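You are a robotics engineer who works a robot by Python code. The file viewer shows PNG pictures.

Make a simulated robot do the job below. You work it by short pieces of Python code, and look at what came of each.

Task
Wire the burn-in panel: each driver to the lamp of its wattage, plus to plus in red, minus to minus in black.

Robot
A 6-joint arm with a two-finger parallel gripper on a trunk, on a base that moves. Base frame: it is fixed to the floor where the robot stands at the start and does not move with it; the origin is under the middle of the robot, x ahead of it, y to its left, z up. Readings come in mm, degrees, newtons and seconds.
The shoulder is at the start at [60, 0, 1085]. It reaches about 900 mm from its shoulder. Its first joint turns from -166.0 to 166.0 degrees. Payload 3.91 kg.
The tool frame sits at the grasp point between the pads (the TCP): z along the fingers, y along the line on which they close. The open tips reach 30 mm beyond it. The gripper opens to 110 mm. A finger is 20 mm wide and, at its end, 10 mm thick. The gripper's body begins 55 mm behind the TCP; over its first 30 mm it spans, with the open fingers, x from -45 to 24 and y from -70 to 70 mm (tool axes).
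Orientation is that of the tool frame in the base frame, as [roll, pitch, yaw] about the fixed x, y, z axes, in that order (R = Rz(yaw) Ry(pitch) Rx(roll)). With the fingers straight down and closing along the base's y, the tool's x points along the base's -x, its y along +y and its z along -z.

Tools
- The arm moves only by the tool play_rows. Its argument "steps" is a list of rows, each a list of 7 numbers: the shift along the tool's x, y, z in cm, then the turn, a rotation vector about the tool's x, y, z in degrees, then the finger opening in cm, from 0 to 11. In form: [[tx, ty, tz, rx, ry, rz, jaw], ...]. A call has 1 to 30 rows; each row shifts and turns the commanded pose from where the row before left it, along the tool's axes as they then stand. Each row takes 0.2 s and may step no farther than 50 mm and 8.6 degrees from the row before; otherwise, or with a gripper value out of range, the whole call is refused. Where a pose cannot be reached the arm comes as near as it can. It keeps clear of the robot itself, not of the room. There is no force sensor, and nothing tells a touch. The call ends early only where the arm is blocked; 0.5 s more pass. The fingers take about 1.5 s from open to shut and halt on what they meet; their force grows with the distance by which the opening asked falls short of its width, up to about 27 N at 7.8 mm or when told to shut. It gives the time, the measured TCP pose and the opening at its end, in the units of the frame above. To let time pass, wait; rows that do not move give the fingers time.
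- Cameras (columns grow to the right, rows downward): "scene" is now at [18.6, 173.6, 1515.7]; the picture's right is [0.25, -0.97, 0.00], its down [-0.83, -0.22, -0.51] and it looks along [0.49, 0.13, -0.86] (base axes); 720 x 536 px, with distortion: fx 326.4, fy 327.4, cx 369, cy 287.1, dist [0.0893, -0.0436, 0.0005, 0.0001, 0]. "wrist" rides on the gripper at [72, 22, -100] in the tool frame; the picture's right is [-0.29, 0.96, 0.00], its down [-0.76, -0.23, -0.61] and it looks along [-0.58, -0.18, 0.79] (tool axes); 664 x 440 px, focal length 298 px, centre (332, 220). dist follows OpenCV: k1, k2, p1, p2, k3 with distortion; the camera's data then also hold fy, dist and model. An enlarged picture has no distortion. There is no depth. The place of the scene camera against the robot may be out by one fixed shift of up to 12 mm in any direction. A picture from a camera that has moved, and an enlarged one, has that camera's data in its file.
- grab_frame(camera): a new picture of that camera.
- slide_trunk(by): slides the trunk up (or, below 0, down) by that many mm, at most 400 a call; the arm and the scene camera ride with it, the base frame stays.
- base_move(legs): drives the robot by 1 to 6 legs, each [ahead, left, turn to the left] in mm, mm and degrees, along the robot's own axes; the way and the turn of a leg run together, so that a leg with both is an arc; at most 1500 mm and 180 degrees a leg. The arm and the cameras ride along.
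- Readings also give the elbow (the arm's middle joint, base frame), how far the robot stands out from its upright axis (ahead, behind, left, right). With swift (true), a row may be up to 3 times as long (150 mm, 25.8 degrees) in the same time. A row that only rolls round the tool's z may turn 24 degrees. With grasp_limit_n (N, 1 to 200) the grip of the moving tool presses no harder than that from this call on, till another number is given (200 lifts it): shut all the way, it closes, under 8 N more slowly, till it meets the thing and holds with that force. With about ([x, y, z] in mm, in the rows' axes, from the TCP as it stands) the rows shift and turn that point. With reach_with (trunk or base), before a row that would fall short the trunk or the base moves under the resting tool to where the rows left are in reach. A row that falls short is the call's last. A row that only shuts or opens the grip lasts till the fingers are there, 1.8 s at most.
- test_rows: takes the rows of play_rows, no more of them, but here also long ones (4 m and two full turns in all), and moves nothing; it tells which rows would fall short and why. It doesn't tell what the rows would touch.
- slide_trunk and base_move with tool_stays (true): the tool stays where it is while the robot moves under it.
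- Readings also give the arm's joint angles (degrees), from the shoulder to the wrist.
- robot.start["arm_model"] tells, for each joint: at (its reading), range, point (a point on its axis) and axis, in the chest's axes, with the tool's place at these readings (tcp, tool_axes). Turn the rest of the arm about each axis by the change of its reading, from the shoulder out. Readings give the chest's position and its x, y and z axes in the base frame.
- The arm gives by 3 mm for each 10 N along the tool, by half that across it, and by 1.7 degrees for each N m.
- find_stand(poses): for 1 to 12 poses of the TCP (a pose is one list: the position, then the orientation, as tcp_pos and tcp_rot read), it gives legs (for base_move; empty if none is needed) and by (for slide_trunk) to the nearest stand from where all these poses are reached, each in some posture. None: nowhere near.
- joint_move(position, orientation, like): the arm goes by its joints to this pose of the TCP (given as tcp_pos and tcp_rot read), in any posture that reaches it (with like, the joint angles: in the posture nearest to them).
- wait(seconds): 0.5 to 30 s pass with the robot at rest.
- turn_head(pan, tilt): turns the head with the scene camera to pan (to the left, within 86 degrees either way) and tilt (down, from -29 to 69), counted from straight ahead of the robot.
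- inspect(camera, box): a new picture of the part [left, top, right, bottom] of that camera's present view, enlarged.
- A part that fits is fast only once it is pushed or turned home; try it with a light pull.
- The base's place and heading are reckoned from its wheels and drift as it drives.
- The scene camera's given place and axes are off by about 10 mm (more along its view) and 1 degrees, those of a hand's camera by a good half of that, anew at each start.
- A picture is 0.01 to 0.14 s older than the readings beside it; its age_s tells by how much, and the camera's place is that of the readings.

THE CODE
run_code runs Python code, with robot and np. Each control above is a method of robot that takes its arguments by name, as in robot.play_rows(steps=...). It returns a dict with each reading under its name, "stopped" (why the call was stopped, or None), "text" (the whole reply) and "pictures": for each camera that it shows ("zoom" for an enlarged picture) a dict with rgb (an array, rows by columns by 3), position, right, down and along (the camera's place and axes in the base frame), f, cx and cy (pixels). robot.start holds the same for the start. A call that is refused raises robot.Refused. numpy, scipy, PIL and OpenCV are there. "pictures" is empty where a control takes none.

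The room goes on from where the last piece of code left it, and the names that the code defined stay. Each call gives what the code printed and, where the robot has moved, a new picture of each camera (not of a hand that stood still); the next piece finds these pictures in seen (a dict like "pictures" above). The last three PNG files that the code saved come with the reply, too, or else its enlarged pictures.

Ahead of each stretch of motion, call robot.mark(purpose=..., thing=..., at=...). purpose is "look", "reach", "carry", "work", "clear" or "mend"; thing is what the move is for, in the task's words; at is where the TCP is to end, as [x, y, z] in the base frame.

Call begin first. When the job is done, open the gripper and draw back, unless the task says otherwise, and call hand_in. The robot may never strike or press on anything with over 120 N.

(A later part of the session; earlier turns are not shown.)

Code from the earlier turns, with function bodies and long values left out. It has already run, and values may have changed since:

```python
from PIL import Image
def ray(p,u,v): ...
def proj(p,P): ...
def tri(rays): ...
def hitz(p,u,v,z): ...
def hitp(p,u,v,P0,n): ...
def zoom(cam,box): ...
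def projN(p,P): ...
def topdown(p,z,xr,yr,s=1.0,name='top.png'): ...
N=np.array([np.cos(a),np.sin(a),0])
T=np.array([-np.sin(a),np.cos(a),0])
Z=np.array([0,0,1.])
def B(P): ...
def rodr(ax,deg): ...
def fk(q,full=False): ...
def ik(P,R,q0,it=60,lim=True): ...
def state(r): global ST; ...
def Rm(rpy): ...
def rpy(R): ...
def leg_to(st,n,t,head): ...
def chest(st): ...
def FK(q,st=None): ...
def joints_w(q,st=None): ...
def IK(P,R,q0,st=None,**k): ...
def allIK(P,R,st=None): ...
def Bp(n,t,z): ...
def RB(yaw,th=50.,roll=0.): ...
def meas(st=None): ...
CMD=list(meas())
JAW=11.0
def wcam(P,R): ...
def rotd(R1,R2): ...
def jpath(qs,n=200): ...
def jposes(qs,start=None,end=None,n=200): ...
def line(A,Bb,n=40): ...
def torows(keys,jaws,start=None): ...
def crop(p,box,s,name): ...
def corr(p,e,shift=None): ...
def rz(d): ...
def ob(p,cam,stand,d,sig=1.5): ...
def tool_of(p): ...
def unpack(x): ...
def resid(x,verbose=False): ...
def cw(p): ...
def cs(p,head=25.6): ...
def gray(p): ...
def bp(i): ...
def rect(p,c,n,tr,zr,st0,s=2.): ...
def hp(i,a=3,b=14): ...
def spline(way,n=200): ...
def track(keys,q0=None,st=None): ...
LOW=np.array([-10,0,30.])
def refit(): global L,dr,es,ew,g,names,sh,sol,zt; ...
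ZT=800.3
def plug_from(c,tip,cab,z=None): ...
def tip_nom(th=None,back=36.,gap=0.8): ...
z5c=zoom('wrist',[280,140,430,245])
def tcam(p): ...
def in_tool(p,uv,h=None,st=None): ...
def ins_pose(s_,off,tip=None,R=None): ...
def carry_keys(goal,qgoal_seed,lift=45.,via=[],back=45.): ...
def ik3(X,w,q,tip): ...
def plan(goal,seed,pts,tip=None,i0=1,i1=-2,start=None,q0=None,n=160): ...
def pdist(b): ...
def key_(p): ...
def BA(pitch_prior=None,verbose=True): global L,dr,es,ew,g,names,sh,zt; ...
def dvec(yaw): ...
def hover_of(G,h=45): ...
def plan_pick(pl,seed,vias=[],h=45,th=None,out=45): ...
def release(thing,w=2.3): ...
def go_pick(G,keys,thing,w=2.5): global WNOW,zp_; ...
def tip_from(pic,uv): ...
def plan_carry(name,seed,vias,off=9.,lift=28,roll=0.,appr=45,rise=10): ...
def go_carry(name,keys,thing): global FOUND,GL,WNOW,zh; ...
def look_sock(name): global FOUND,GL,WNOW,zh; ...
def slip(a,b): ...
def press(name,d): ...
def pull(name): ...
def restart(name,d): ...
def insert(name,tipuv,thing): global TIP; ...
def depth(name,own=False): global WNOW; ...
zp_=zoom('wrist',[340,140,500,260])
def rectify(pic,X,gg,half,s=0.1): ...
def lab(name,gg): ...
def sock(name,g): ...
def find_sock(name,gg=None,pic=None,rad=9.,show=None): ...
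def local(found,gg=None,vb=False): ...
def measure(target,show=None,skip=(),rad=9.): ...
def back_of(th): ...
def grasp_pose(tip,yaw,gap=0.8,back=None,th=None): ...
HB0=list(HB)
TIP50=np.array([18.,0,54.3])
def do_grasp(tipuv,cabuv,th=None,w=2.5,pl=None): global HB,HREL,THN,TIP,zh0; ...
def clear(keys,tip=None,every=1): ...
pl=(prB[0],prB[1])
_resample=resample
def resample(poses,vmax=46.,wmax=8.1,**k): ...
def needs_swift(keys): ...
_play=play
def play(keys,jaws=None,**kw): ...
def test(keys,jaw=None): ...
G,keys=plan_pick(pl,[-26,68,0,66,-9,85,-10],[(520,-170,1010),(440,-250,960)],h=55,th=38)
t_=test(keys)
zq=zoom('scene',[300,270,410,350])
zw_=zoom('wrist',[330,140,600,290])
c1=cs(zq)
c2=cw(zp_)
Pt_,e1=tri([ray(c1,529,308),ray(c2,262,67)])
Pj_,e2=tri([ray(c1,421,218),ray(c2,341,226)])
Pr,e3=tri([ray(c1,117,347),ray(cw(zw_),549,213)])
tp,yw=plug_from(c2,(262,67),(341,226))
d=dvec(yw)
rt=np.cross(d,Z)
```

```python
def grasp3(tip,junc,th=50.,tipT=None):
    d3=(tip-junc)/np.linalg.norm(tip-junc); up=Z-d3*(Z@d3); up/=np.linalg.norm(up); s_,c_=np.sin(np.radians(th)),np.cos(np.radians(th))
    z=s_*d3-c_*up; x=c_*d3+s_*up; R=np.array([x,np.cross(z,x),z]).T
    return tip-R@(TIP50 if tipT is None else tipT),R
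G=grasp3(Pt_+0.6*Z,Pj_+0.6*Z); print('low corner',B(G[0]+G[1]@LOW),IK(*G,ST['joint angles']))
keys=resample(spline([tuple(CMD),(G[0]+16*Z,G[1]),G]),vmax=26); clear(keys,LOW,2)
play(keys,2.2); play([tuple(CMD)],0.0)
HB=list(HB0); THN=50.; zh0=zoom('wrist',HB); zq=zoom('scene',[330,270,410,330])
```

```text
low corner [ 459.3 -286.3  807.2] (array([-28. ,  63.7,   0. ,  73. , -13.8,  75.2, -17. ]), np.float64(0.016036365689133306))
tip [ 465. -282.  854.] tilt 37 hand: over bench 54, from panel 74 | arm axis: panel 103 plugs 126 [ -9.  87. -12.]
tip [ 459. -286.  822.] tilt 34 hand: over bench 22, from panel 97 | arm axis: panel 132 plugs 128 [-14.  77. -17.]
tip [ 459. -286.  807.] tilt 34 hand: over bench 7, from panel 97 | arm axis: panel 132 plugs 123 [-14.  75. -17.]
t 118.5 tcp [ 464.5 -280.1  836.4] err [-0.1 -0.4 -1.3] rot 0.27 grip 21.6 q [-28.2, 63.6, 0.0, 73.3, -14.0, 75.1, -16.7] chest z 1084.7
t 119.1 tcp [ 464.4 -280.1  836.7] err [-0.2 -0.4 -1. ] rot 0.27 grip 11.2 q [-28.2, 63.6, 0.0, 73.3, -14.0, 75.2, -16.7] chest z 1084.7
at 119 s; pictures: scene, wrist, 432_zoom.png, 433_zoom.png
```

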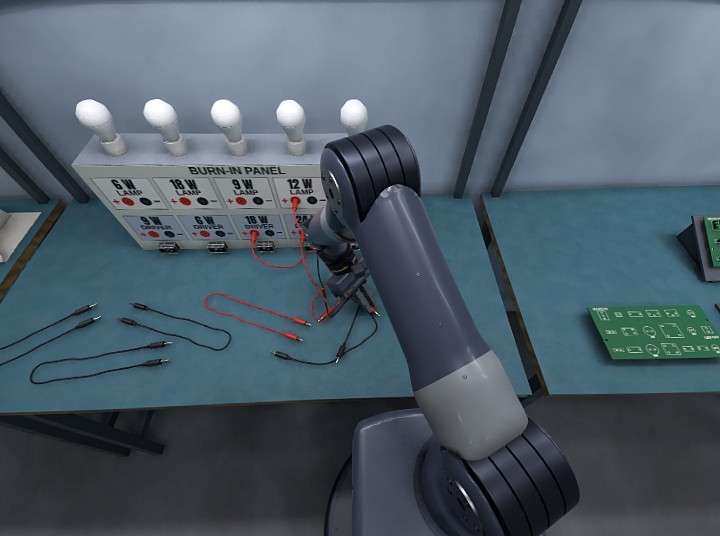

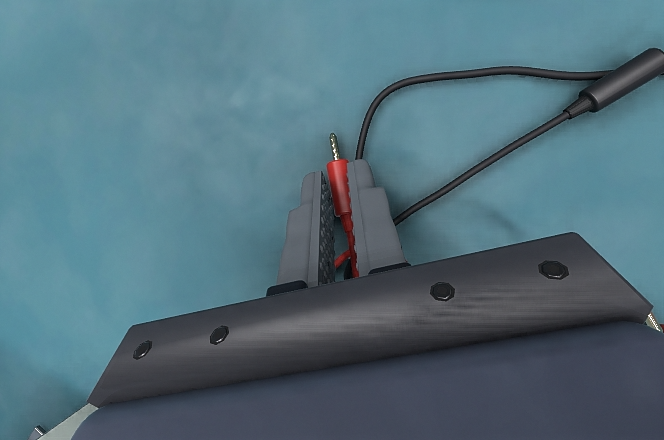

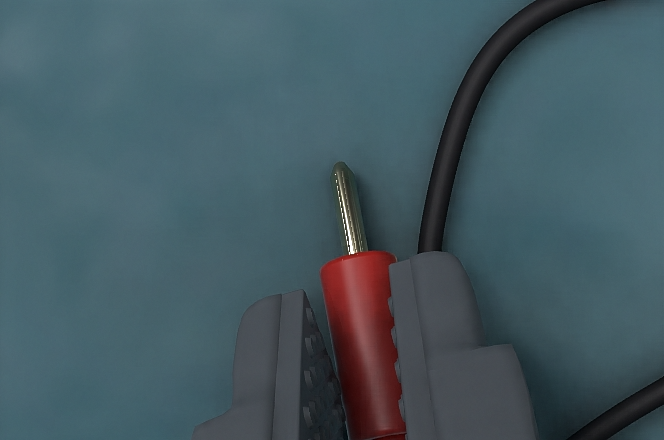

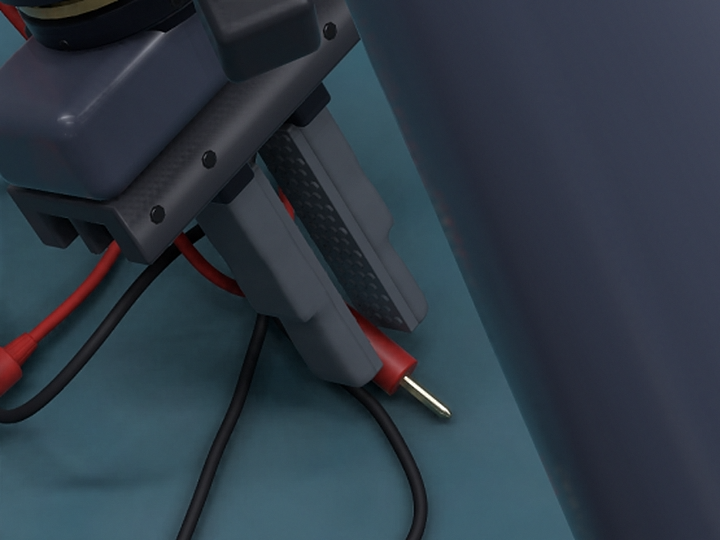

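```python
c1=cs(zq); c2=cw(zh0); Pt,Rt=tool_of(zh0)
A1,e1=tri([ray(c1,451,416),ray(c2,339,162)]); A2,e2=tri([ray(c1,402,378),ray(c2,360,266)])
print(B(A1),e1,B(A2),e2,np.linalg.norm(A1-A2)); t1=Rt.T@(A1-Pt); t2=Rt.T@(A2-Pt); print('tool',t1,t2,'angle from tool z %.1f'%np.degrees(np.arctan2((t1-t2)[0],(t1-t2)[2])))
for f in [(10,-6.4,30),(-10,-6.4,30),(10,6.4,30)]: print(f,proj(c1,Pt+Rt@np.array(f)))
zh_=zoom('wrist',[295,170,395,270]); zq2=zoom('scene',[355,295,390,325])
```

```text
[ 435.1 -313.7  802. ] [0.9377635548549677, 0.9377635548550182] [ 446.3 -300.5  804.3] [1.0002064378812061, 1.0002064378811022] 17.45058618043425
tool [17.4  2.4 53.8] [ 4.4  1.8 42.1] angle from tool z 48.1
(10, -6.4, 30) [416.9 328.3]
(-10, -6.4, 30) [369.  318.7]
(10, 6.4, 30) [389.6 360.3]
at 119 s; pictures: 435_zoom.png, 436_zoom.png
```

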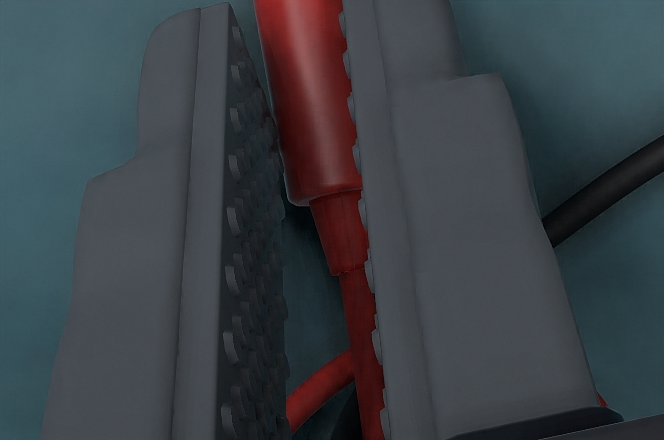

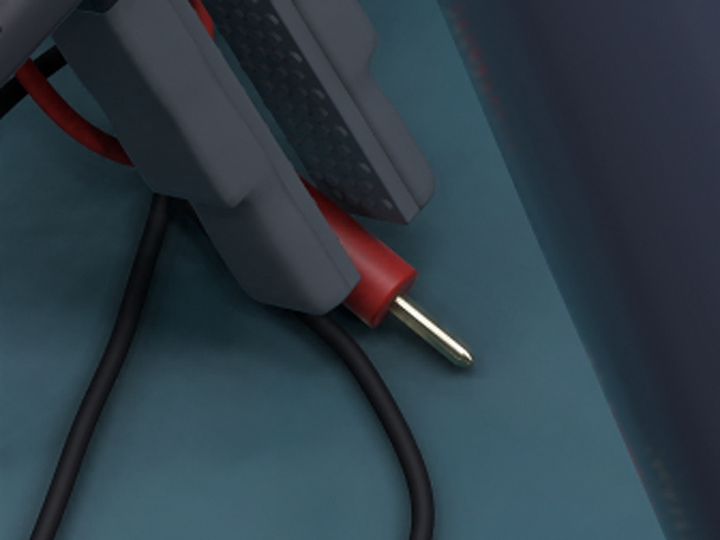

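```python
TIPw=np.array([17.4,1.0,53.8]); Rn=RB(-78,43); Pn=Bp(452,-388,806.5)-Rn@TIPw
robot.mark(purpose='mend',thing='24 W red lead, second plug: grip deeper',at=[float(v) for v in Pn])
way=[tuple(CMD),(CMD[0]+14*Z+8*dvec(-129),CMD[1]),(Pn+14*Z-8*dvec(-78),Rn),(Pn,Rn)]
keys=resample(spline(way),vmax=22,wmax=7); clear(keys,TIPw,2)
play(keys,0.0); print('grip',ST['grip_width'])
play([tuple(CMD)],2.3)
zp_=zoom('wrist',[270,100,410,240]); zq=zoom('scene',[330,270,440,350])
```

```text
tip [ 433. -317.  811.] tilt 34 hand: over bench 15, from panel 100 | arm axis: panel 135 plugs 129 [-14.  75. -17.]
tip [ 431. -334.  818.] tilt 36 hand: over bench 21, from panel 118 | arm axis: panel 157 plugs 145 [-19.  73. -21.]
tip [ 434. -350.  819.] tilt 38 hand: over bench 21, from panel 139 | arm axis: panel 187 plugs 165 [-27.  69. -25.]
tip [ 439. -363.  820.] tilt 40 hand: over bench 20, from panel 152 | arm axis: panel 218 plugs 191 [-35.  64. -28.]
tip [ 447. -376.  821.] tilt 42 hand: over bench 19, from panel 161 | arm axis: panel 240 plugs 211 [-45.  59. -30.]
tip [ 452. -386.  810.] tilt 43 hand: over bench 9, from panel 162 | arm axis: panel 244 plugs 211 [-50.  56. -29.]
tip [ 452. -388.  806.] tilt 43 hand: over bench 5, from panel 162 | arm axis: panel 244 plugs 210 [-50.  56. -28.]
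t 121.9 tcp [ 441.9 -340.8  833. ] err [-0.8 -1.3 -1. ] rot 0.13 grip 11.2 q [-34.3, 58.3, 0.0, 96.9, -50.1, 56.1, -28.1] chest z 1084.8
grip 11.2
t 122.6 tcp [ 442.4 -340.9  833.5] err [-0.3 -1.5 -0.5] rot 0.34 grip 23.2 q [-34.2, 58.3, 0.0, 96.8, -50.0, 56.2, -28.3] chest z 1084.7
at 123 s; pictures: scene, wrist, 439_zoom.png, 440_zoom.png
```

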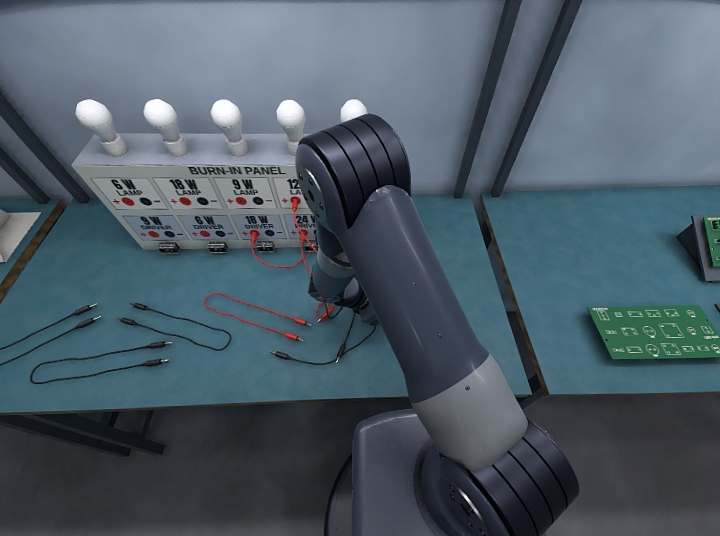

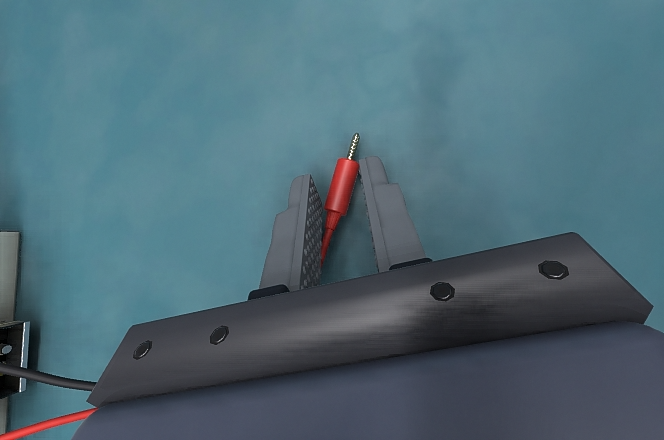

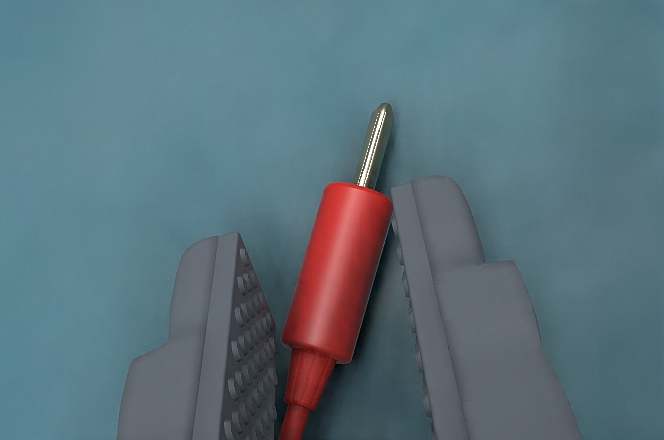

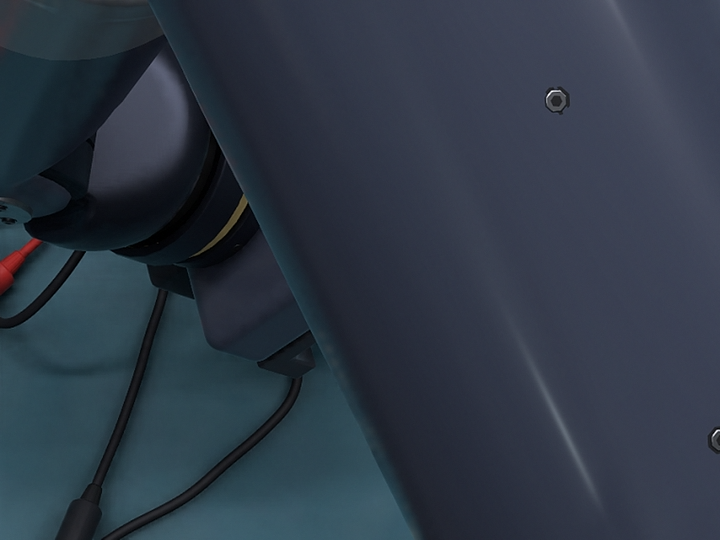

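```python
tp,yw=plug_from(cw(zp_),(387,103),(302,407)); c2=cw(zp_)
print('widths',np.linalg.norm(hitz(c2,324,192,805.8)-hitz(c2,392,207,805.8)),np.linalg.norm(hitz(c2,284,340,805.8)-hitz(c2,352,356,805.8)),'ref',np.linalg.norm(hitz(cw(z5c),288,248,805.8)-hitz(cw(z5c),361,237,805.8)))
ctr=tp-36*dvec(yw); pl=(ctr+36*dvec(yw+6),yw+6); G=grasp_pose(*pl,gap=0.,th=50)
keys=resample(spline([tuple(CMD),(G[0]+3*Z,G[1]),G]),vmax=20,wmax=7); clear(keys,LOW,2)
play(keys,2.5); play([tuple(CMD)],0.0)
zh0=zoom('wrist',HB); hs=[806.7-meas()[0][2],805.8-tool_of(zh0)[0][2],806.0-CMD[0][2]]; HREL=np.mean(hs); print(hs)
```

```text
plug tip [ 437.1 -387.8  805.8] yaw -107.1 len 53.7
widths 12.048517774301484 12.039079167694387 ref 12.212141048389793
tip [ 447. -352.  805.] tilt 44 hand: over bench 5, from panel 158 | arm axis: panel 237 plugs 203 [-48.  59. -28.]
tip [ 449. -353.  805.] tilt 48 hand: over bench 5, from panel 146 | arm axis: panel 211 plugs 179 [-41.  68. -27.]
tip [ 448. -354.  803.] tilt 50 hand: over bench 3, from panel 139 | arm axis: panel 189 plugs 162 [-37.  74. -25.]
tip [ 447. -354.  800.] tilt 50 hand: over bench 0, from panel 138 | arm axis: panel 188 plugs 161 [-36.  74. -25.]
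t 124.4 tcp [ 450.4 -337.1  827.4] err [-0.2  0.6  0.2] rot 0.19 grip 25.0 q [-31.8, 66.1, 0.0, 81.6, -36.4, 74.2, -24.6] chest z 1084.8
t 125.2 tcp [ 450.6 -337.   827.3] err [0.  0.7 0.1] rot 0.25 grip 11.1 q [-31.8, 66.1, 0.0, 81.6, -36.5, 74.2, -24.5] chest z 1084.8
[np.float64(-20.59999999999991), np.float64(-22.011654983000085), np.float64(-21.24407272178587)]
at 125 s; pictures: scene, wrist, 444_zoom.png
```

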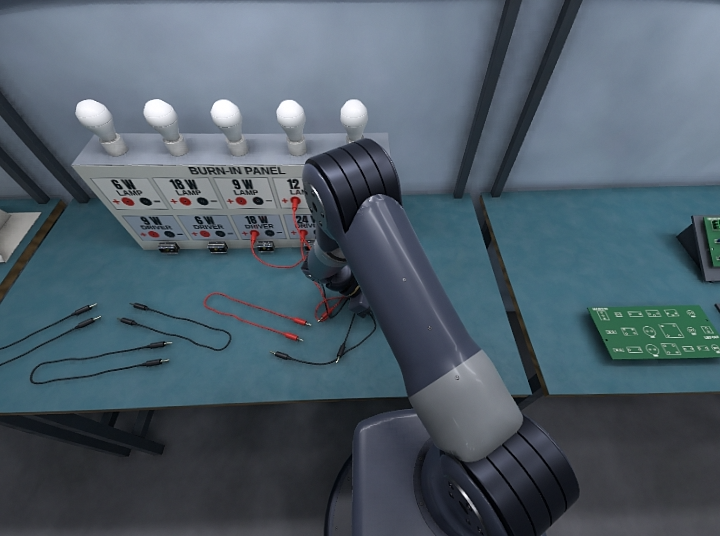

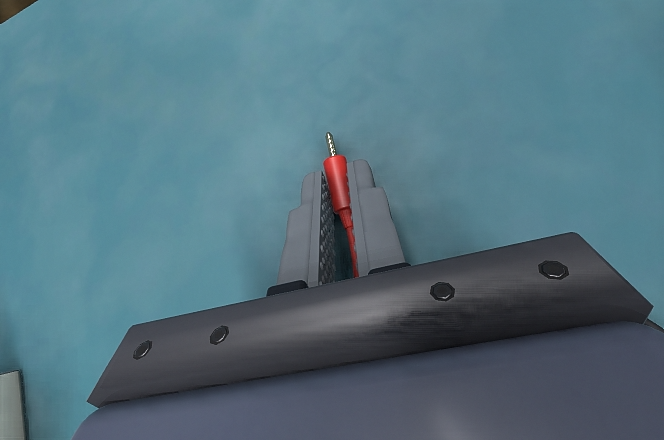

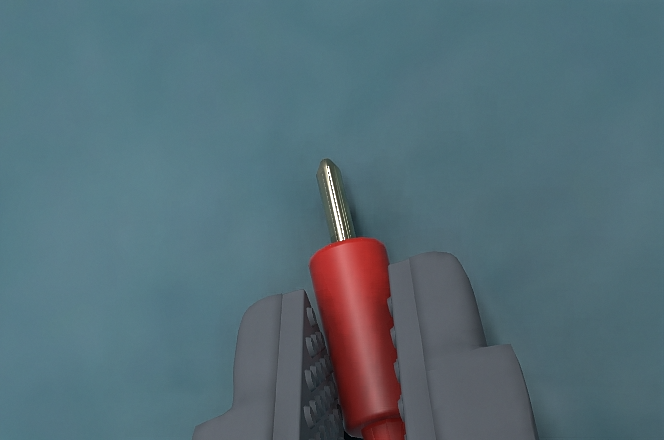

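```python
t=np.radians(50); up=np.array([np.sin(t),0,-np.cos(t)]); TIP=tip_from(zh0,(325,158)); print(TIP)
keys=plan_carry('L5+',[-27,41,0,94,-95,19,-67],[(465,-360,890),(540,-285,950)],rise=3); clear(keys,None,3); t_=test(keys); print(len(keys),t_)
if t_.startswith('every'): go_carry('L5+',keys,'red plug to the 24 W lamp plus')
```

```text
[18.7 -0.4 55.4]
q from [-31.8  66.2   0.   81.3 -36.4  74.4 -24.6] to [-26.9  39.1   0.   96.5 -97.6  19.7 -64.6] ik err 0.0 limit margin 38.7
tip [ 441. -391.  822.] tilt 50 hand: over bench 16, from panel 138 | arm axis: panel 188 plugs 161 [-36.  75. -25.]
tip [ 450. -379.  866.] tilt 49 hand: over bench 60, from panel 159 | arm axis: panel 236 plugs 214 [-45.  69. -30.]
tip [ 472. -352.  899.] tilt 47 hand: over bench 94, from panel 172 | arm axis: panel 266 plugs 251 [-56.  60. -35.]
tip [ 503. -318.  928.] tilt 46 hand: over bench 123, from panel 166 | arm axis: panel 275 plugs 266 [-69.  50. -41.]
tip [ 548. -279.  954.] tilt 48 hand: over bench 148, from panel 134 | arm axis: panel 257 plugs 260 [-84.  37. -48.]
tip [ 611. -244.  974.] tilt 50 hand: over bench 168, from panel 82 | arm axis: panel 206 plugs 231 [-102.   23.  -56.]
tip [ 661. -243.  971.] tilt 50 hand: over bench 165, from panel 33 | arm axis: panel 157 plugs 200 [-98.  20. -65.]
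19 every row is in reach
t 129.4 tcp [ 606.5 -243.7  991.1] err [ 0.3  0.1 -1.6] rot 0.07 grip 11.1 q [-26.9, 39.1, 0.0, 96.7, -98.0, 19.6, -64.2] chest z 1084.8
{'L4-': [0.3, -0.4], 'L4m': [-0.6, 0.0], 'L4b': [-0.6, 0.2], 'L5+': [0.3, -0.0], 'L5-': [0.1, 0.1], 'L5p': [-0.2, -0.1], 'L5m': [0.1, 0.2], 'L5a': [-0.3, 0.0], 'L5b': [-0.1, 0.2]}
fit px 0.7 [667.2  -2.3   0.1 860.2]
expected tip px [325.  158.1] socket px [310.9 105.1]
at 129 s; pictures: scene, wrist, a.png
```

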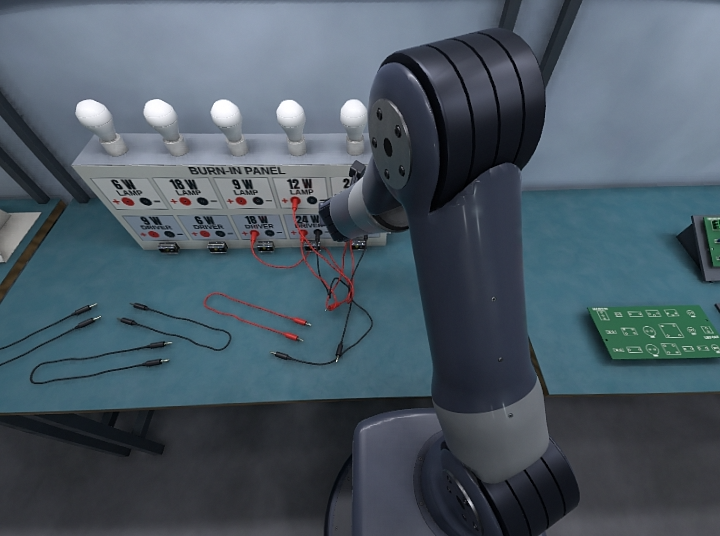

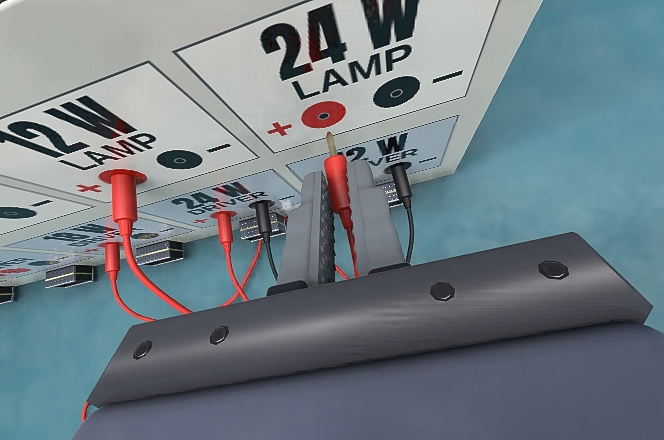

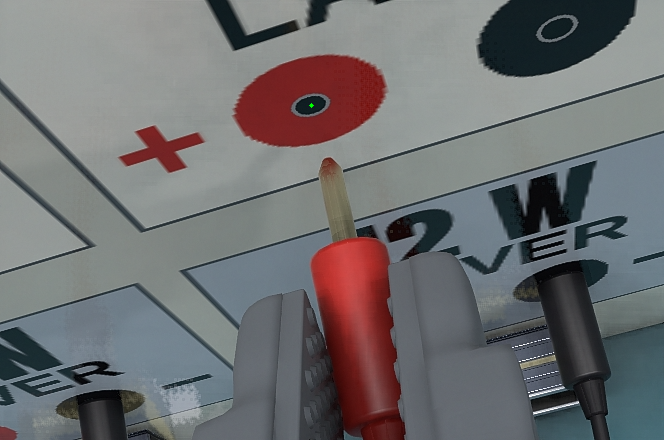

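```python
insert('L5+',(328,157),'red plug into the 24 W lamp plus')
zq=zoom('scene',[260,245,420,375]); Image.fromarray(zq['rgb']).save('c.png')
```

```text
TIP [18.7  0.1 55.4] err [-9.1 -0.8 -1.3]
t 130.1 tcp [ 612.  -242.4  992.1] err [-0.3  0.6 -1.9] rot 0.07 grip 11.1 q [-26.7, 39.5, 0.0, 95.5, -96.0, 19.4, -66.4] chest z 1084.7
near [-3.2  0.2  0.2] 9
t 131.1 tcp [ 619.9 -243.   993. ] err [ 0.   0.2 -0.8] rot 0.12 grip 11.1 q [-26.2, 40.2, 0.0, 94.2, -94.4, 19.0, -68.5] chest z 1084.7
started [ 4.2 -0.2 -0.5] 8 slip (0, 0, 1.0)
t 132.1 tcp [ 633.2 -242.8  992.8] err [-5.7  0.3 -1. ] rot 0.51 grip 11.1 q [-25.3, 41.7, 0.0, 91.1, -88.9, 18.0, -74.9] chest z 1084.3
pressed [18.1 -0.1 -0.6] 8 slip (0, 0, 0.99)
t 132.8 tcp [ 633.1 -242.8  992.4] err [ 2.1  0.4 -1.4] rot 0.20 grip 11.1 q [-25.5, 41.4, 0.0, 91.8, -91.7, 18.3, -72.0] chest z 1084.0
pulled [18.2 -0.1 -0.6] 8 slip (0, 0, 1.0)
HOLDS
at 133 s; pictures: scene, wrist, a.png, b.png, c.png
```

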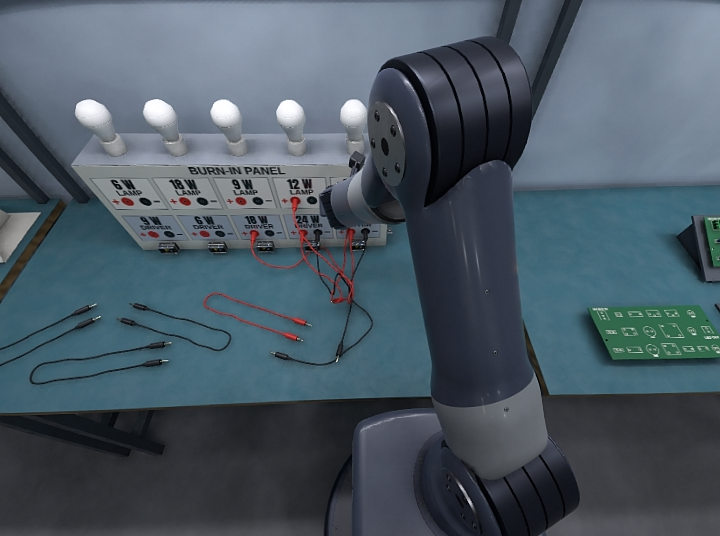

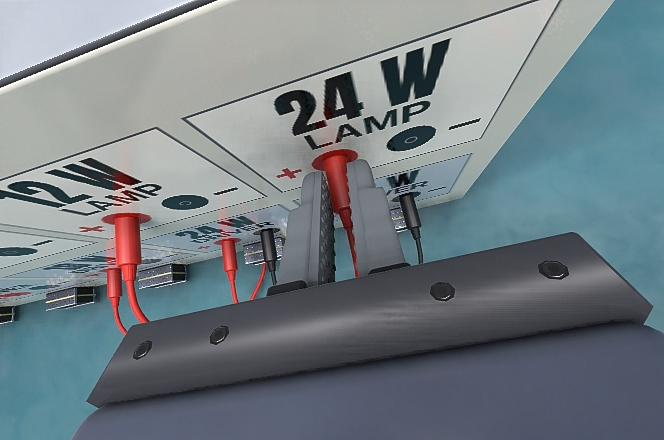

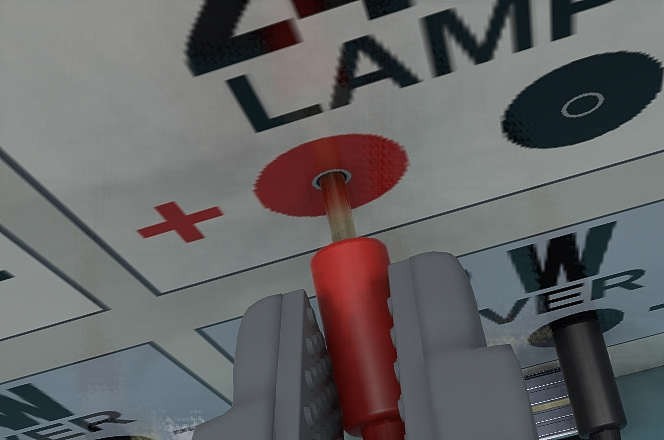

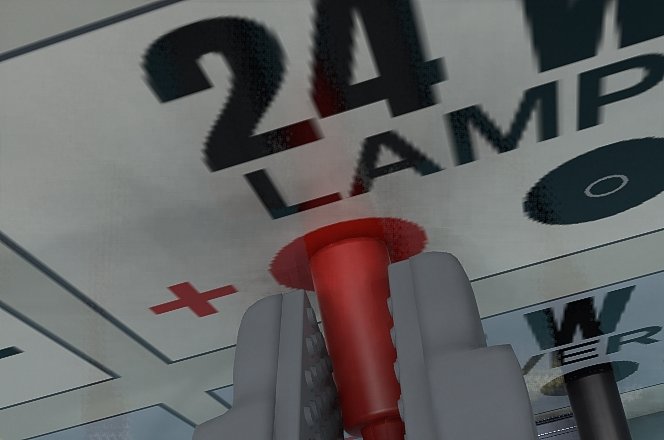

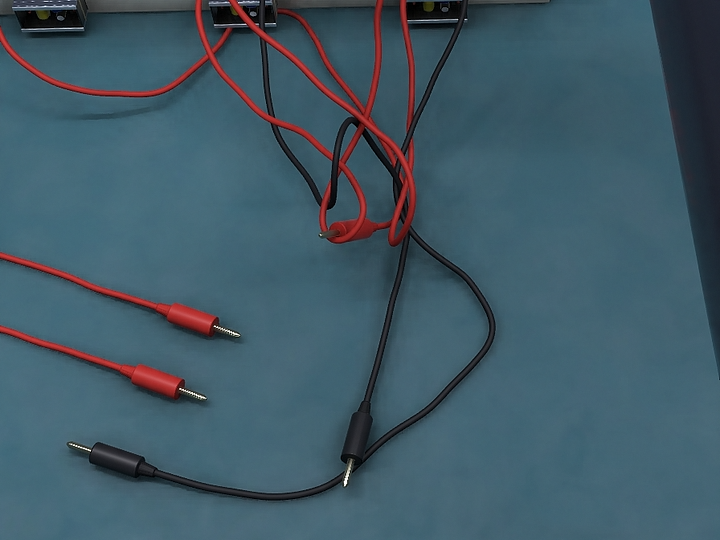

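```python
pl=plug_from(cs(zq),(345,486),(367,402))
G,keys=plan_pick(pl,[-20,55,0,90,25,66,19],[(520,-260,1015),(400,-240,960)],h=50,th=40); clear(keys+[G],LOW,3); t_=test(keys); print(len(keys),t_)
if t_.startswith('every'):
    release('red plug in the 24 W lamp plus')
    go_pick(G,keys,'24 W black lead, second plug'); zq=zoom('scene',[290,310,380,380])
```

```text
plug tip [ 318.2 -207.7  805.8] yaw 167.2 len 51.0
q from [-25.6  41.1   0.   92.1 -91.7  18.6 -71.8] to [-23.6  53.3   0.   87.7  22.7  74.5  22.1] ik err 0.0 limit margin 37.7
tip [ 634. -243.  981.] tilt 50 hand: over bench 181, from panel 22 | arm axis: panel 146 plugs 153 [-89.  19. -74.]
tip [ 585. -247. 1005.] tilt 48 hand: over bench 200, from panel 64 | arm axis: panel 191 plugs 203 [-76.  26. -66.]
tip [ 545. -257. 1013.] tilt 44 hand: over bench 203, from panel 99 | arm axis: panel 223 plugs 237 [-63.  33. -54.]
tip [ 505. -260. 1014.] tilt 37 hand: over bench 201, from panel 138 | arm axis: panel 248 plugs 263 [-49.  40. -41.]
tip [ 463. -255. 1001.] tilt 27 hand: over bench 190, from panel 175 | arm axis: panel 268 plugs 279 [-34.  48. -28.]
tip [ 425. -247.  981.] tilt 17 hand: over bench 173, from panel 192 | arm axis: panel 276 plugs 279 [-21.  55. -16.]
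tip [ 399. -240.  959.] tilt 11 hand: over bench 156, from panel 208 | arm axis: panel 266 plugs 264 [-8. 62. -4.]
tip [ 381. -230.  932.] tilt 18 hand: over bench 131, from panel 187 | arm axis: panel 227 plugs 233 [ 4. 68.  7.]
tip [ 368. -221.  900.] tilt 31 hand: over bench 99, from panel 149 | arm axis: panel 187 plugs 191 [16. 74. 17.]
tip [ 361. -217.  867.] tilt 40 hand: over bench 67, from panel 135 | arm axis: panel 168 plugs 147 [23. 76. 22.]
tip [ 353. -216.  800.] tilt 40 hand: over bench 0, from panel 142 | arm axis: panel 176 plugs 131 [24. 68. 20.]
29 every row is in reach
t 133.6 tcp [ 631.8 -244.   993.8] err [-0.7 -0.9 -0. ] rot 0.15 grip 23.1 q [-25.5, 41.4, 0.0, 91.6, -90.9, 18.4, -72.8] chest z 1084.5
t 139.9 tcp [ 371.2 -219.7  887.6] err [ 0.4 -0.1  0. ] rot 0.25 grip 25.2 q [-23.8, 53.5, 0.0, 87.6, 22.7, 74.5, 22.3] chest z 1084.5
at 140 s; pictures: scene, wrist, 511_zoom.png, 512_zoom.png
```

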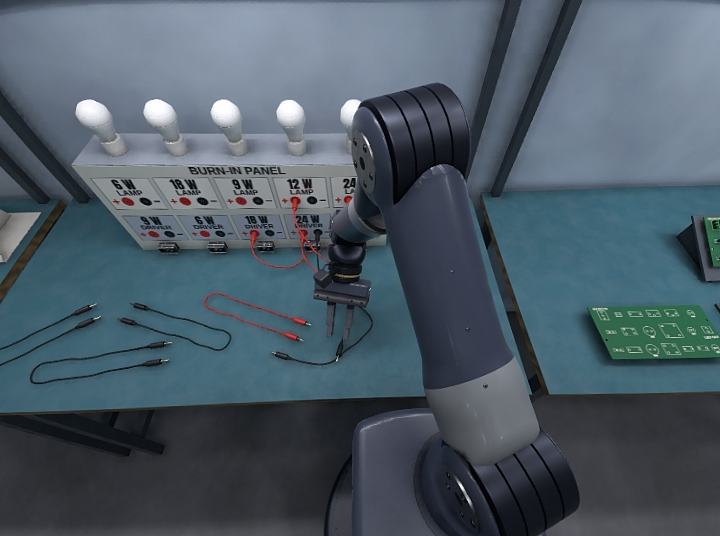

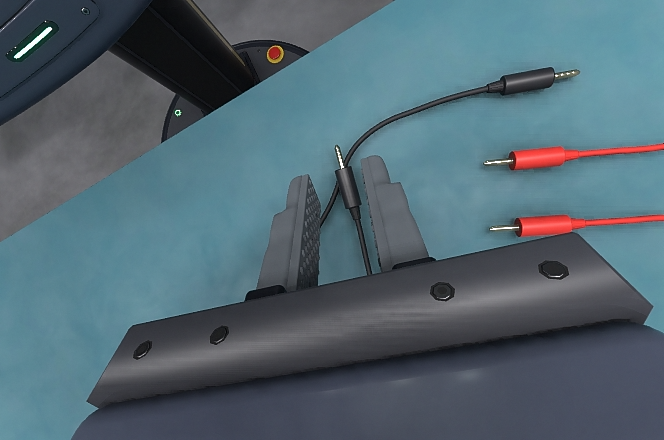

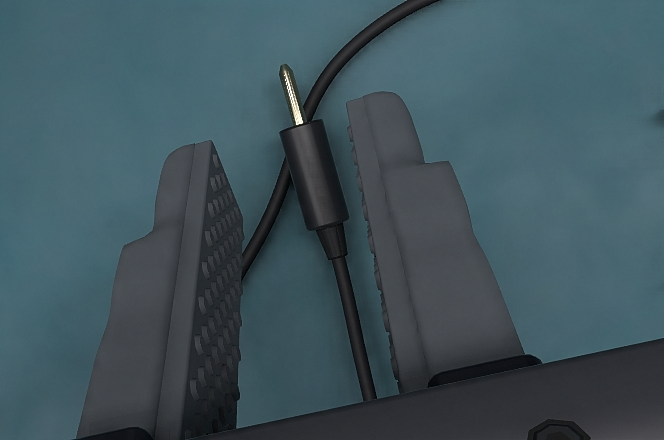

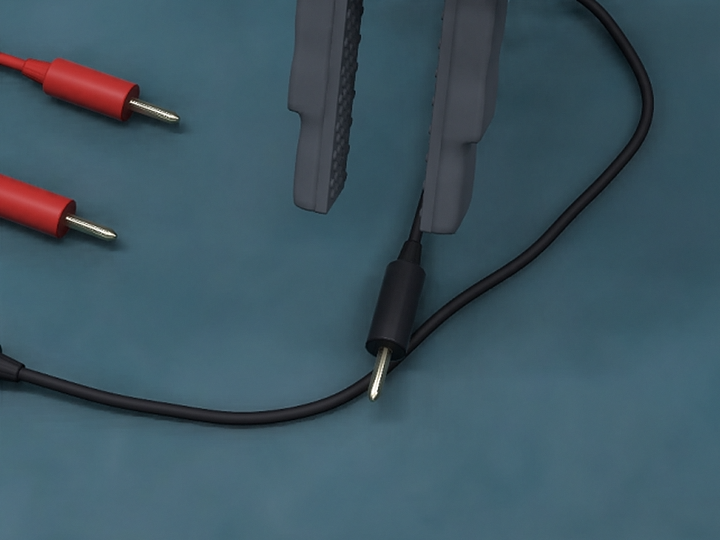

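```python
c1=cs(zq); c2=cw(zp_)
Pt_,e1=tri([ray(c1,373,400),ray(c2,283,65)]); Pj_,e2=tri([ray(c1,413,240),ray(c2,338,257)]); print(B(Pt_),e1,B(Pj_),e2,np.linalg.norm(Pt_-Pj_))
d=Pt_-Pj_; d[2]=0; d/=np.linalg.norm(d); rt=np.cross(d,Z); print('yaw',np.degrees(np.arctan2(d@T,d@N)))
for uv in [(312,103),(285,178),(268,220),(245,265)]: X=hitz(c2,*uv,801.5)-Pt_; print('cable along %.0f right %.1f'%(X@d,X@rt))
for uv in [(425,330),(460,300),(500,275),(540,245)]: X=hitz(c1,*uv,802)-Pt_; print('scene: cable along %.0f right %.1f'%(X@d,X@rt))
```

```text
[ 315.6 -208.8  811.1] [0.860517648317636, 0.8605176483175572] [ 368.2 -219.2  807.2] [0.6484166681773295, 0.648416668177331] 53.74925700274032
yaw 168.8646982261819
cable along -10 right 3.4
cable along -28 right -9.5
cable along -38 right -17.3
cable along -49 right -27.0
scene: cable along -27 right -8.3
scene: cable along -39 right -16.8
scene: cable along -49 right -27.2
scene: cable along -60 right -37.5
at 140 s; pictures: none, as the robot has not moved
```

```python
yw=168.9; Rg=RB(yw,44); low=np.r_[(Pt_-38.5*d)[:2],ZT+0.4]; G=(low-Rg@LOW,Rg)
way=[tuple(CMD),(G[0]-13*d+16*Z,Rg),(G[0]-11*d+1.5*Z,Rg),G]
keys=resample(spline(way),vmax=16); clear(keys,LOW,1)
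play(keys,1.8); play([tuple(CMD)],0.0)
HB=[260,105,400,235]; zh0=zoom('wrist',HB); zq=zoom('scene',[305,325,375,378])
```

```text
tip [ 362. -218.  852.] tilt 41 hand: over bench 52, from panel 132 | arm axis: panel 165 plugs 136 [23. 75. 22.]
tip [ 365. -218.  841.] tilt 42 hand: over bench 41, from panel 126 | arm axis: panel 159 plugs 124 [23. 75. 21.]
tip [ 366. -219.  826.] tilt 43 hand: over bench 26, from panel 120 | arm axis: panel 152 plugs 112 [23. 76. 20.]
tip [ 366. -219.  812.] tilt 44 hand: over bench 11, from panel 118 | arm axis: panel 150 plugs 105 [23. 76. 19.]
tip [ 363. -218.  802.] tilt 44 hand: over bench 1, from panel 121 | arm axis: panel 153 plugs 107 [23. 75. 18.]
tip [ 356. -217.  801.] tilt 44 hand: over bench 0, from panel 128 | arm axis: panel 159 plugs 113 [24. 74. 18.]
tip [ 353. -216.  801.] tilt 44 hand: over bench 0, from panel 130 | arm axis: panel 162 plugs 116 [24. 73. 18.]
t 141.5 tcp [ 368.5 -219.4  829. ] err [ 1.7 -0.5 -0.2] rot 0.18 grip 18.1 q [-23.5, 63.3, 0.0, 83.5, 23.7, 73.3, 18.5] chest z 1084.5
t 142.3 tcp [ 367.7 -219.7  828.7] err [ 0.9 -0.8 -0.5] rot 0.20 grip 11.0 q [-23.5, 63.2, 0.0, 83.7, 23.7, 73.2, 18.5] chest z 1084.5
at 142 s; pictures: scene, wrist, 516_zoom.png, 517_zoom.png
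```

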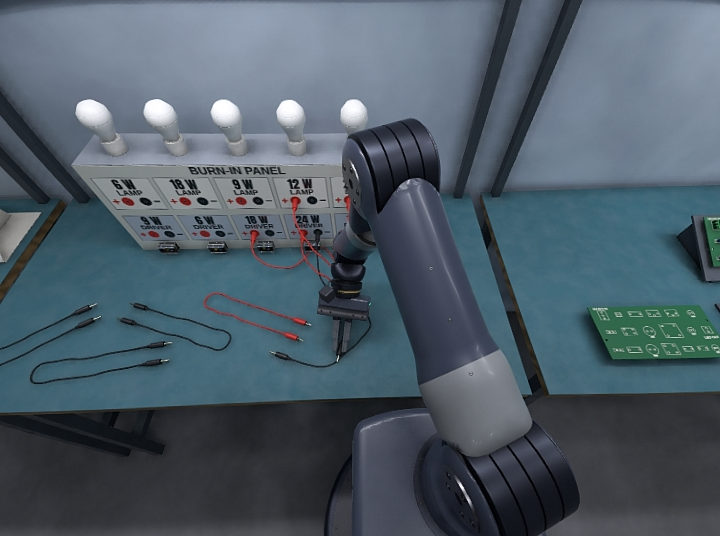

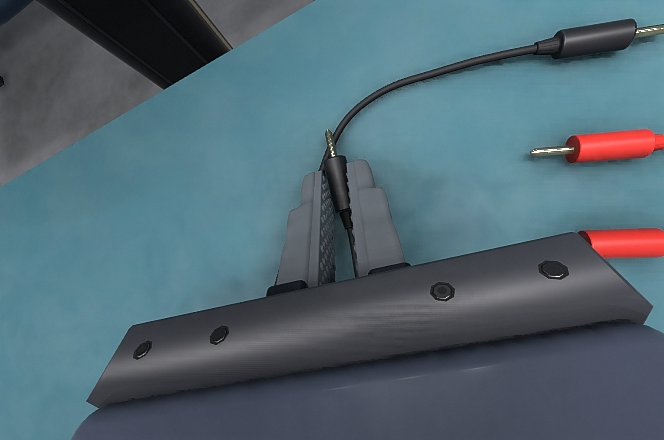

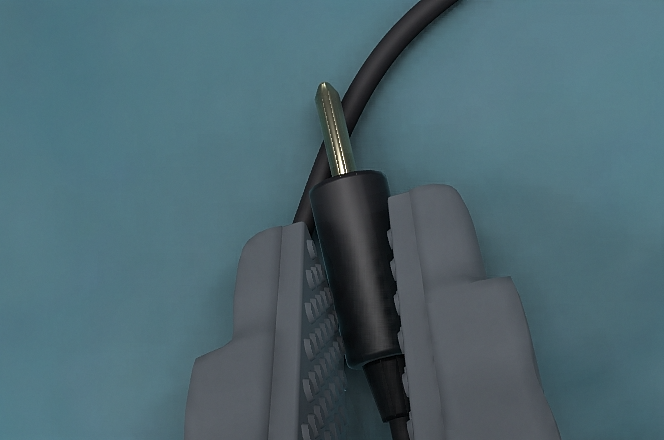

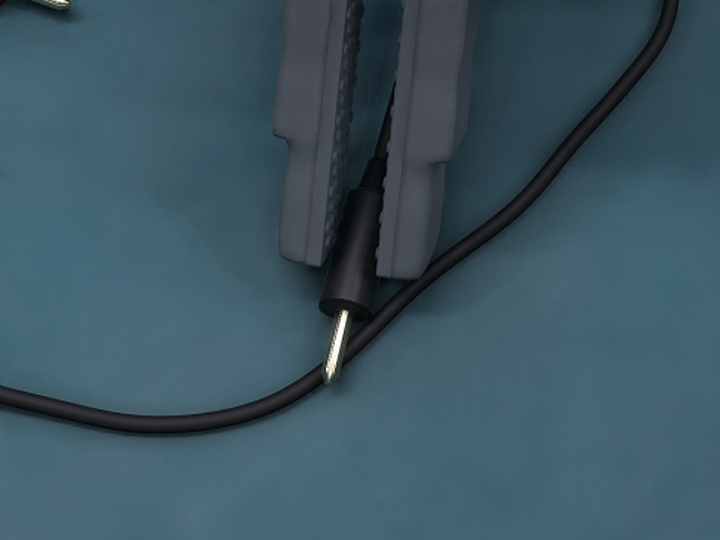

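```python
def inhand(zs_,zw_,pairs,fing):
    c1=cs(zs_); Pt,Rt=tool_of(zw_); c2=cw(zw_)
    du=np.mean([np.array(uv)-proj(c1,Pt+Rt@np.array(f)) for f,uv in fing],0); print('scene offset px',du)
    out=[]
    for a_,b_ in pairs:
        X,e=tri([ray(c1,*(np.array(a_)-du)),ray(c2,*b_)]); o,dd=ray(c2,*b_); X=o+dd*((X-o)@dd); out.append(Rt.T@(X-Pt)); print(B(X),np.round(e,2),out[-1])
    return out
t1,t2=inhand(zq,zh0,[((328,383),(324,83)),((378,159),(397,418))],[((10,6.3,30),(322,266)),((10,-6.3,30),(376,277))])
print('len',np.linalg.norm(t1-t2),'angle from tool z',np.degrees(np.arctan2((t1-t2)[0],(t1-t2)[2])))
print('flat-table estimate',in_tool(zh0,(324,83),805.8),in_tool(zh0,(397,418),805.8))
```

```text
scene offset px [-11.2  -2.7]
[ 315.2 -210.6  805.7] [0.1 0.1] [21.1  0.1 52.1]
[ 368.4 -221.7  808. ] [0.4 0.4] [-16.4  -0.4  12.8]
len 54.35215916607848 angle from tool z 43.63870434943059
flat-table estimate [21.1  0.1 52. ] [-17.8  -0.7  14.5]
at 142 s; pictures: none, as the robot has not moved
```

```python
THN=45.; t=np.radians(THN); up=np.array([np.sin(t),0,-np.cos(t)]); TIP=np.array([21.1,0.1,52.1]); HREL=TIP@up; print(HREL)
HB=[260,85,400,215]
keys=plan_carry('L5-',[-22,39,0,97,74,-16,120],[(370,-255,900),(470,-310,955)],rise=3); clear(keys,None,3); t_=test(keys); print(len(keys),t_)
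```

```text
-21.920310216782976
q from [-23.6  63.2   0.   83.8  23.7  73.2  18.3] to [-21.2  36.8   0.   97.4 100.2 -14.2  94. ] ik err 0.0 limit margin 29.1
tip [ 316. -209.  823.] tilt 44 hand: over bench 17, from panel 130 | arm axis: panel 162 plugs 118 [24. 75. 19.]
tip [ 324. -216.  858.] tilt 40 hand: over bench 54, from panel 153 | arm axis: panel 183 plugs 164 [29. 68. 26.]
tip [ 345. -235.  880.] tilt 36 hand: over bench 79, from panel 178 | arm axis: panel 212 plugs 217 [34. 60. 34.]
tip [ 370. -255.  900.] tilt 32 hand: over bench 102, from panel 200 | arm axis: panel 254 plugs 253 [41. 52. 42.]
tip [ 397. -276.  921.] tilt 30 hand: over bench 122, from panel 207 | arm axis: panel 283 plugs 287 [47. 42. 52.]
tip [ 431. -299.  941.] tilt 31 hand: over bench 140, from panel 203 | arm axis: panel 295 plugs 307 [55. 32. 62.]
tip [ 476. -310.  956.] tilt 34 hand: over bench 153, from panel 188 | arm axis: panel 286 plugs 299 [64. 19. 74.]
tip [ 535. -298.  968.] tilt 39 hand: over bench 162, from panel 142 | arm axis: panel 252 plugs 258 [75.  4. 88.]
tip [ 593. -285.  974.] tilt 43 hand: over bench 167, from panel 95 | arm axis: panel 211 plugs 208 [ 85. -11. 102.]
tip [ 651. -284.  972.] tilt 45 hand: over bench 165, from panel 41 | arm axis: panel 156 plugs 160 [ 98. -14.  96.]
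tip [ 659. -284.  971.] tilt 45 hand: over bench 165, from panel 34 | arm axis: panel 149 plugs 155 [100. -14.  94.]
29 every row is in reach
at 142 s; pictures: scene, wrist
```

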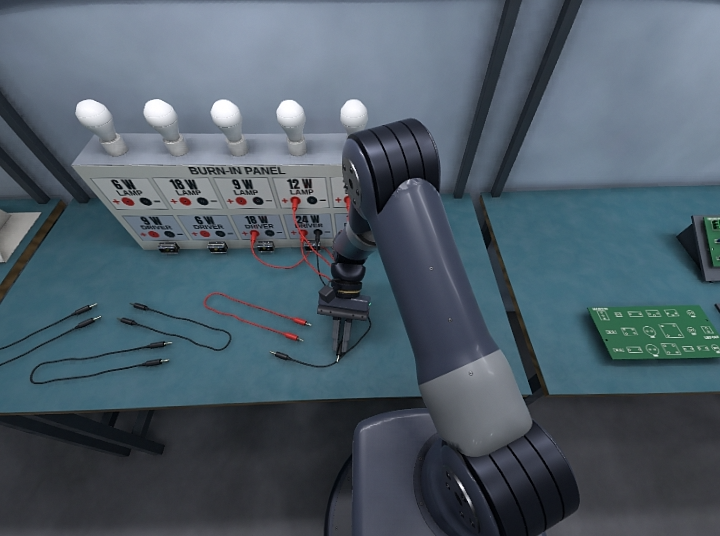

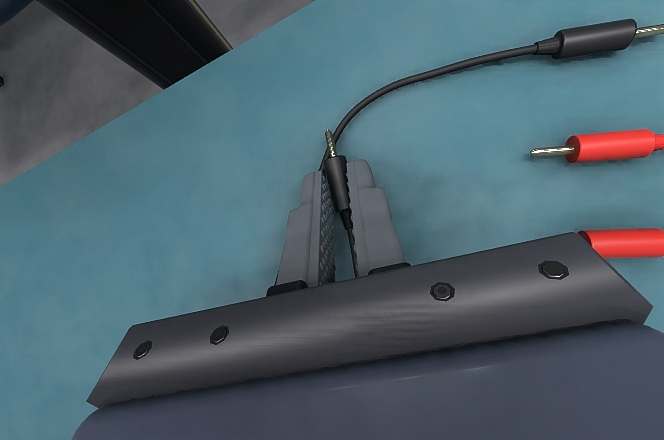

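```python
keys=plan_carry('L5-',[-22,39,0,97,74,-16,120],[(375,-205,895),(470,-235,955)],rise=3); clear(keys,None,5); t_=test(keys); print(len(keys),t_)
if t_.startswith('every'): go_carry('L5-',keys,'black plug to the 24 W lamp minus')
```

```text
q from [-23.6  63.2   0.   83.8  23.7  73.2  18.3] to [-21.2  36.8   0.   97.4 100.2 -14.2  94. ] ik err 0.0 limit margin 34.5
tip [ 316. -209.  823.] tilt 44 hand: over bench 17, from panel 130 | arm axis: panel 162 plugs 118 [24. 75. 19.]
tip [ 349. -206.  876.] tilt 35 hand: over bench 76, from panel 169 | arm axis: panel 198 plugs 192 [34. 61. 33.]
tip [ 403. -210.  917.] tilt 30 hand: over bench 118, from panel 182 | arm axis: panel 251 plugs 236 [46. 45. 49.]
tip [ 462. -232.  953.] tilt 34 hand: over bench 150, from panel 176 | arm axis: panel 268 plugs 264 [59. 26. 67.]
tip [ 533. -262.  968.] tilt 39 hand: over bench 162, from panel 140 | arm axis: panel 248 plugs 247 [74.  6. 86.]
tip [ 611. -284.  974.] tilt 45 hand: over bench 168, from panel 81 | arm axis: panel 196 plugs 192 [ 88. -15. 107.]
tip [ 659. -284.  971.] tilt 45 hand: over bench 165, from panel 34 | arm axis: panel 149 plugs 155 [100. -14.  94.]
29 every row is in reach
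t 148.7 tcp [ 607.3 -284.8  991.7] err [ 0.4 -1.3 -1.4] rot 0.31 grip 11.0 q [-21.4, 37.0, 0.0, 97.1, 100.7, -14.7, 93.6] chest z 1084.4
{'L4-': [1.1, 0.0], 'L4m': [-0.7, 0.1], 'L4b': [-1.2, 0.6], 'L5-': [0.6, -0.7], 'L5p': [-0.6, 0.2], 'L5m': [0.1, 0.2], 'L5a': [-0.6, 0.2], 'L5b': [-0.4, 0.1]}
fit px 1.5 [670.   -0.5   0.  859.7]
expected tip px [323.8 150.6] socket px [302.   79.4]
at 150 s; pictures: scene, wrist, a.png
```

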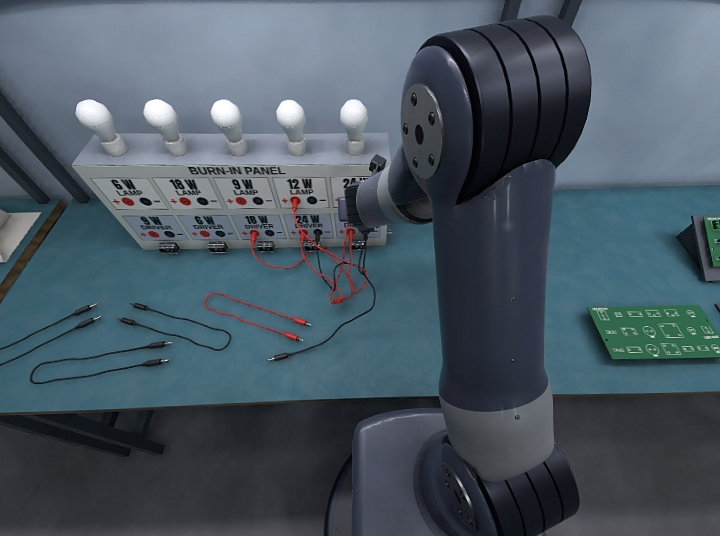

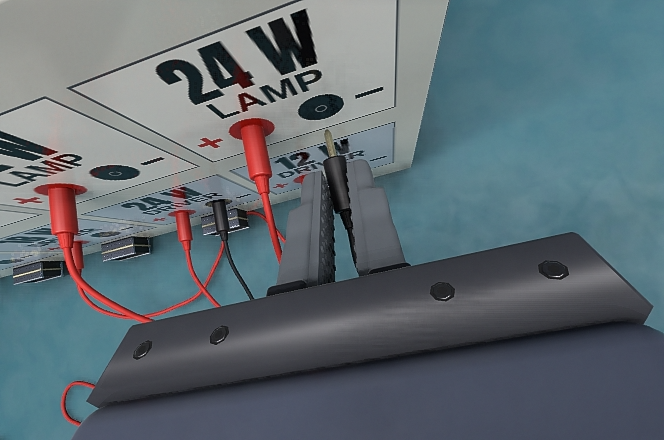

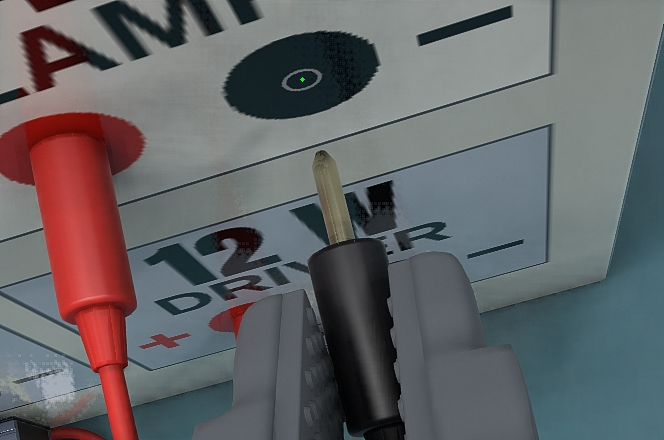

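```python
insert('L5-',(320,150),'black plug into the 24 W lamp minus')
zq=zoom('scene',[245,235,425,375]); Image.fromarray(zq['rgb']).save('c.png')
```

```text
TIP [21.3 -0.5 52.3] err [-11.6  -0.1  -1.4]
t 150.4 tcp [ 614.9 -281.9  993.9] err [-0.5  1.5 -0.6] rot 0.26 grip 11.0 q [-21.0, 37.7, 0.0, 95.4, 104.9, -14.7, 89.0] chest z 1084.4
near [-2.8  0.4  0.7] 8
t 152.9 tcp [ 622.9 -283.3  993.3] err [ 0.2  0.5 -0.6] rot 0.31 grip 11.0 q [-20.6, 38.4, 0.0, 94.0, 106.9, -14.5, 86.7] chest z 1084.5
started [4.8 0.1 0.5] 7 slip (0, 0, 1.0)
t 154.1 tcp [ 635.  -283.6  994.6] err [-6.8  0.2  0.7] rot 0.46 grip 11.0 q [-19.9, 39.9, 0.0, 91.0, 114.7, -14.6, 78.2] chest z 1085.0
pressed [17.3  0.2  0.5] 6 slip (0, 0, 1.0)
t 155.1 tcp [ 634.7 -283.6  994.2] err [2.  0.2 0.3] rot 0.22 grip 11.0 q [-20.2, 39.6, 0.0, 91.9, 110.0, -14.4, 83.0] chest z 1084.7
pulled [17.2  0.2  0.8] 6 slip (0, 0, 1.0)
HOLDS
at 155 s; pictures: scene, wrist, a.png, b.png, c.png
```

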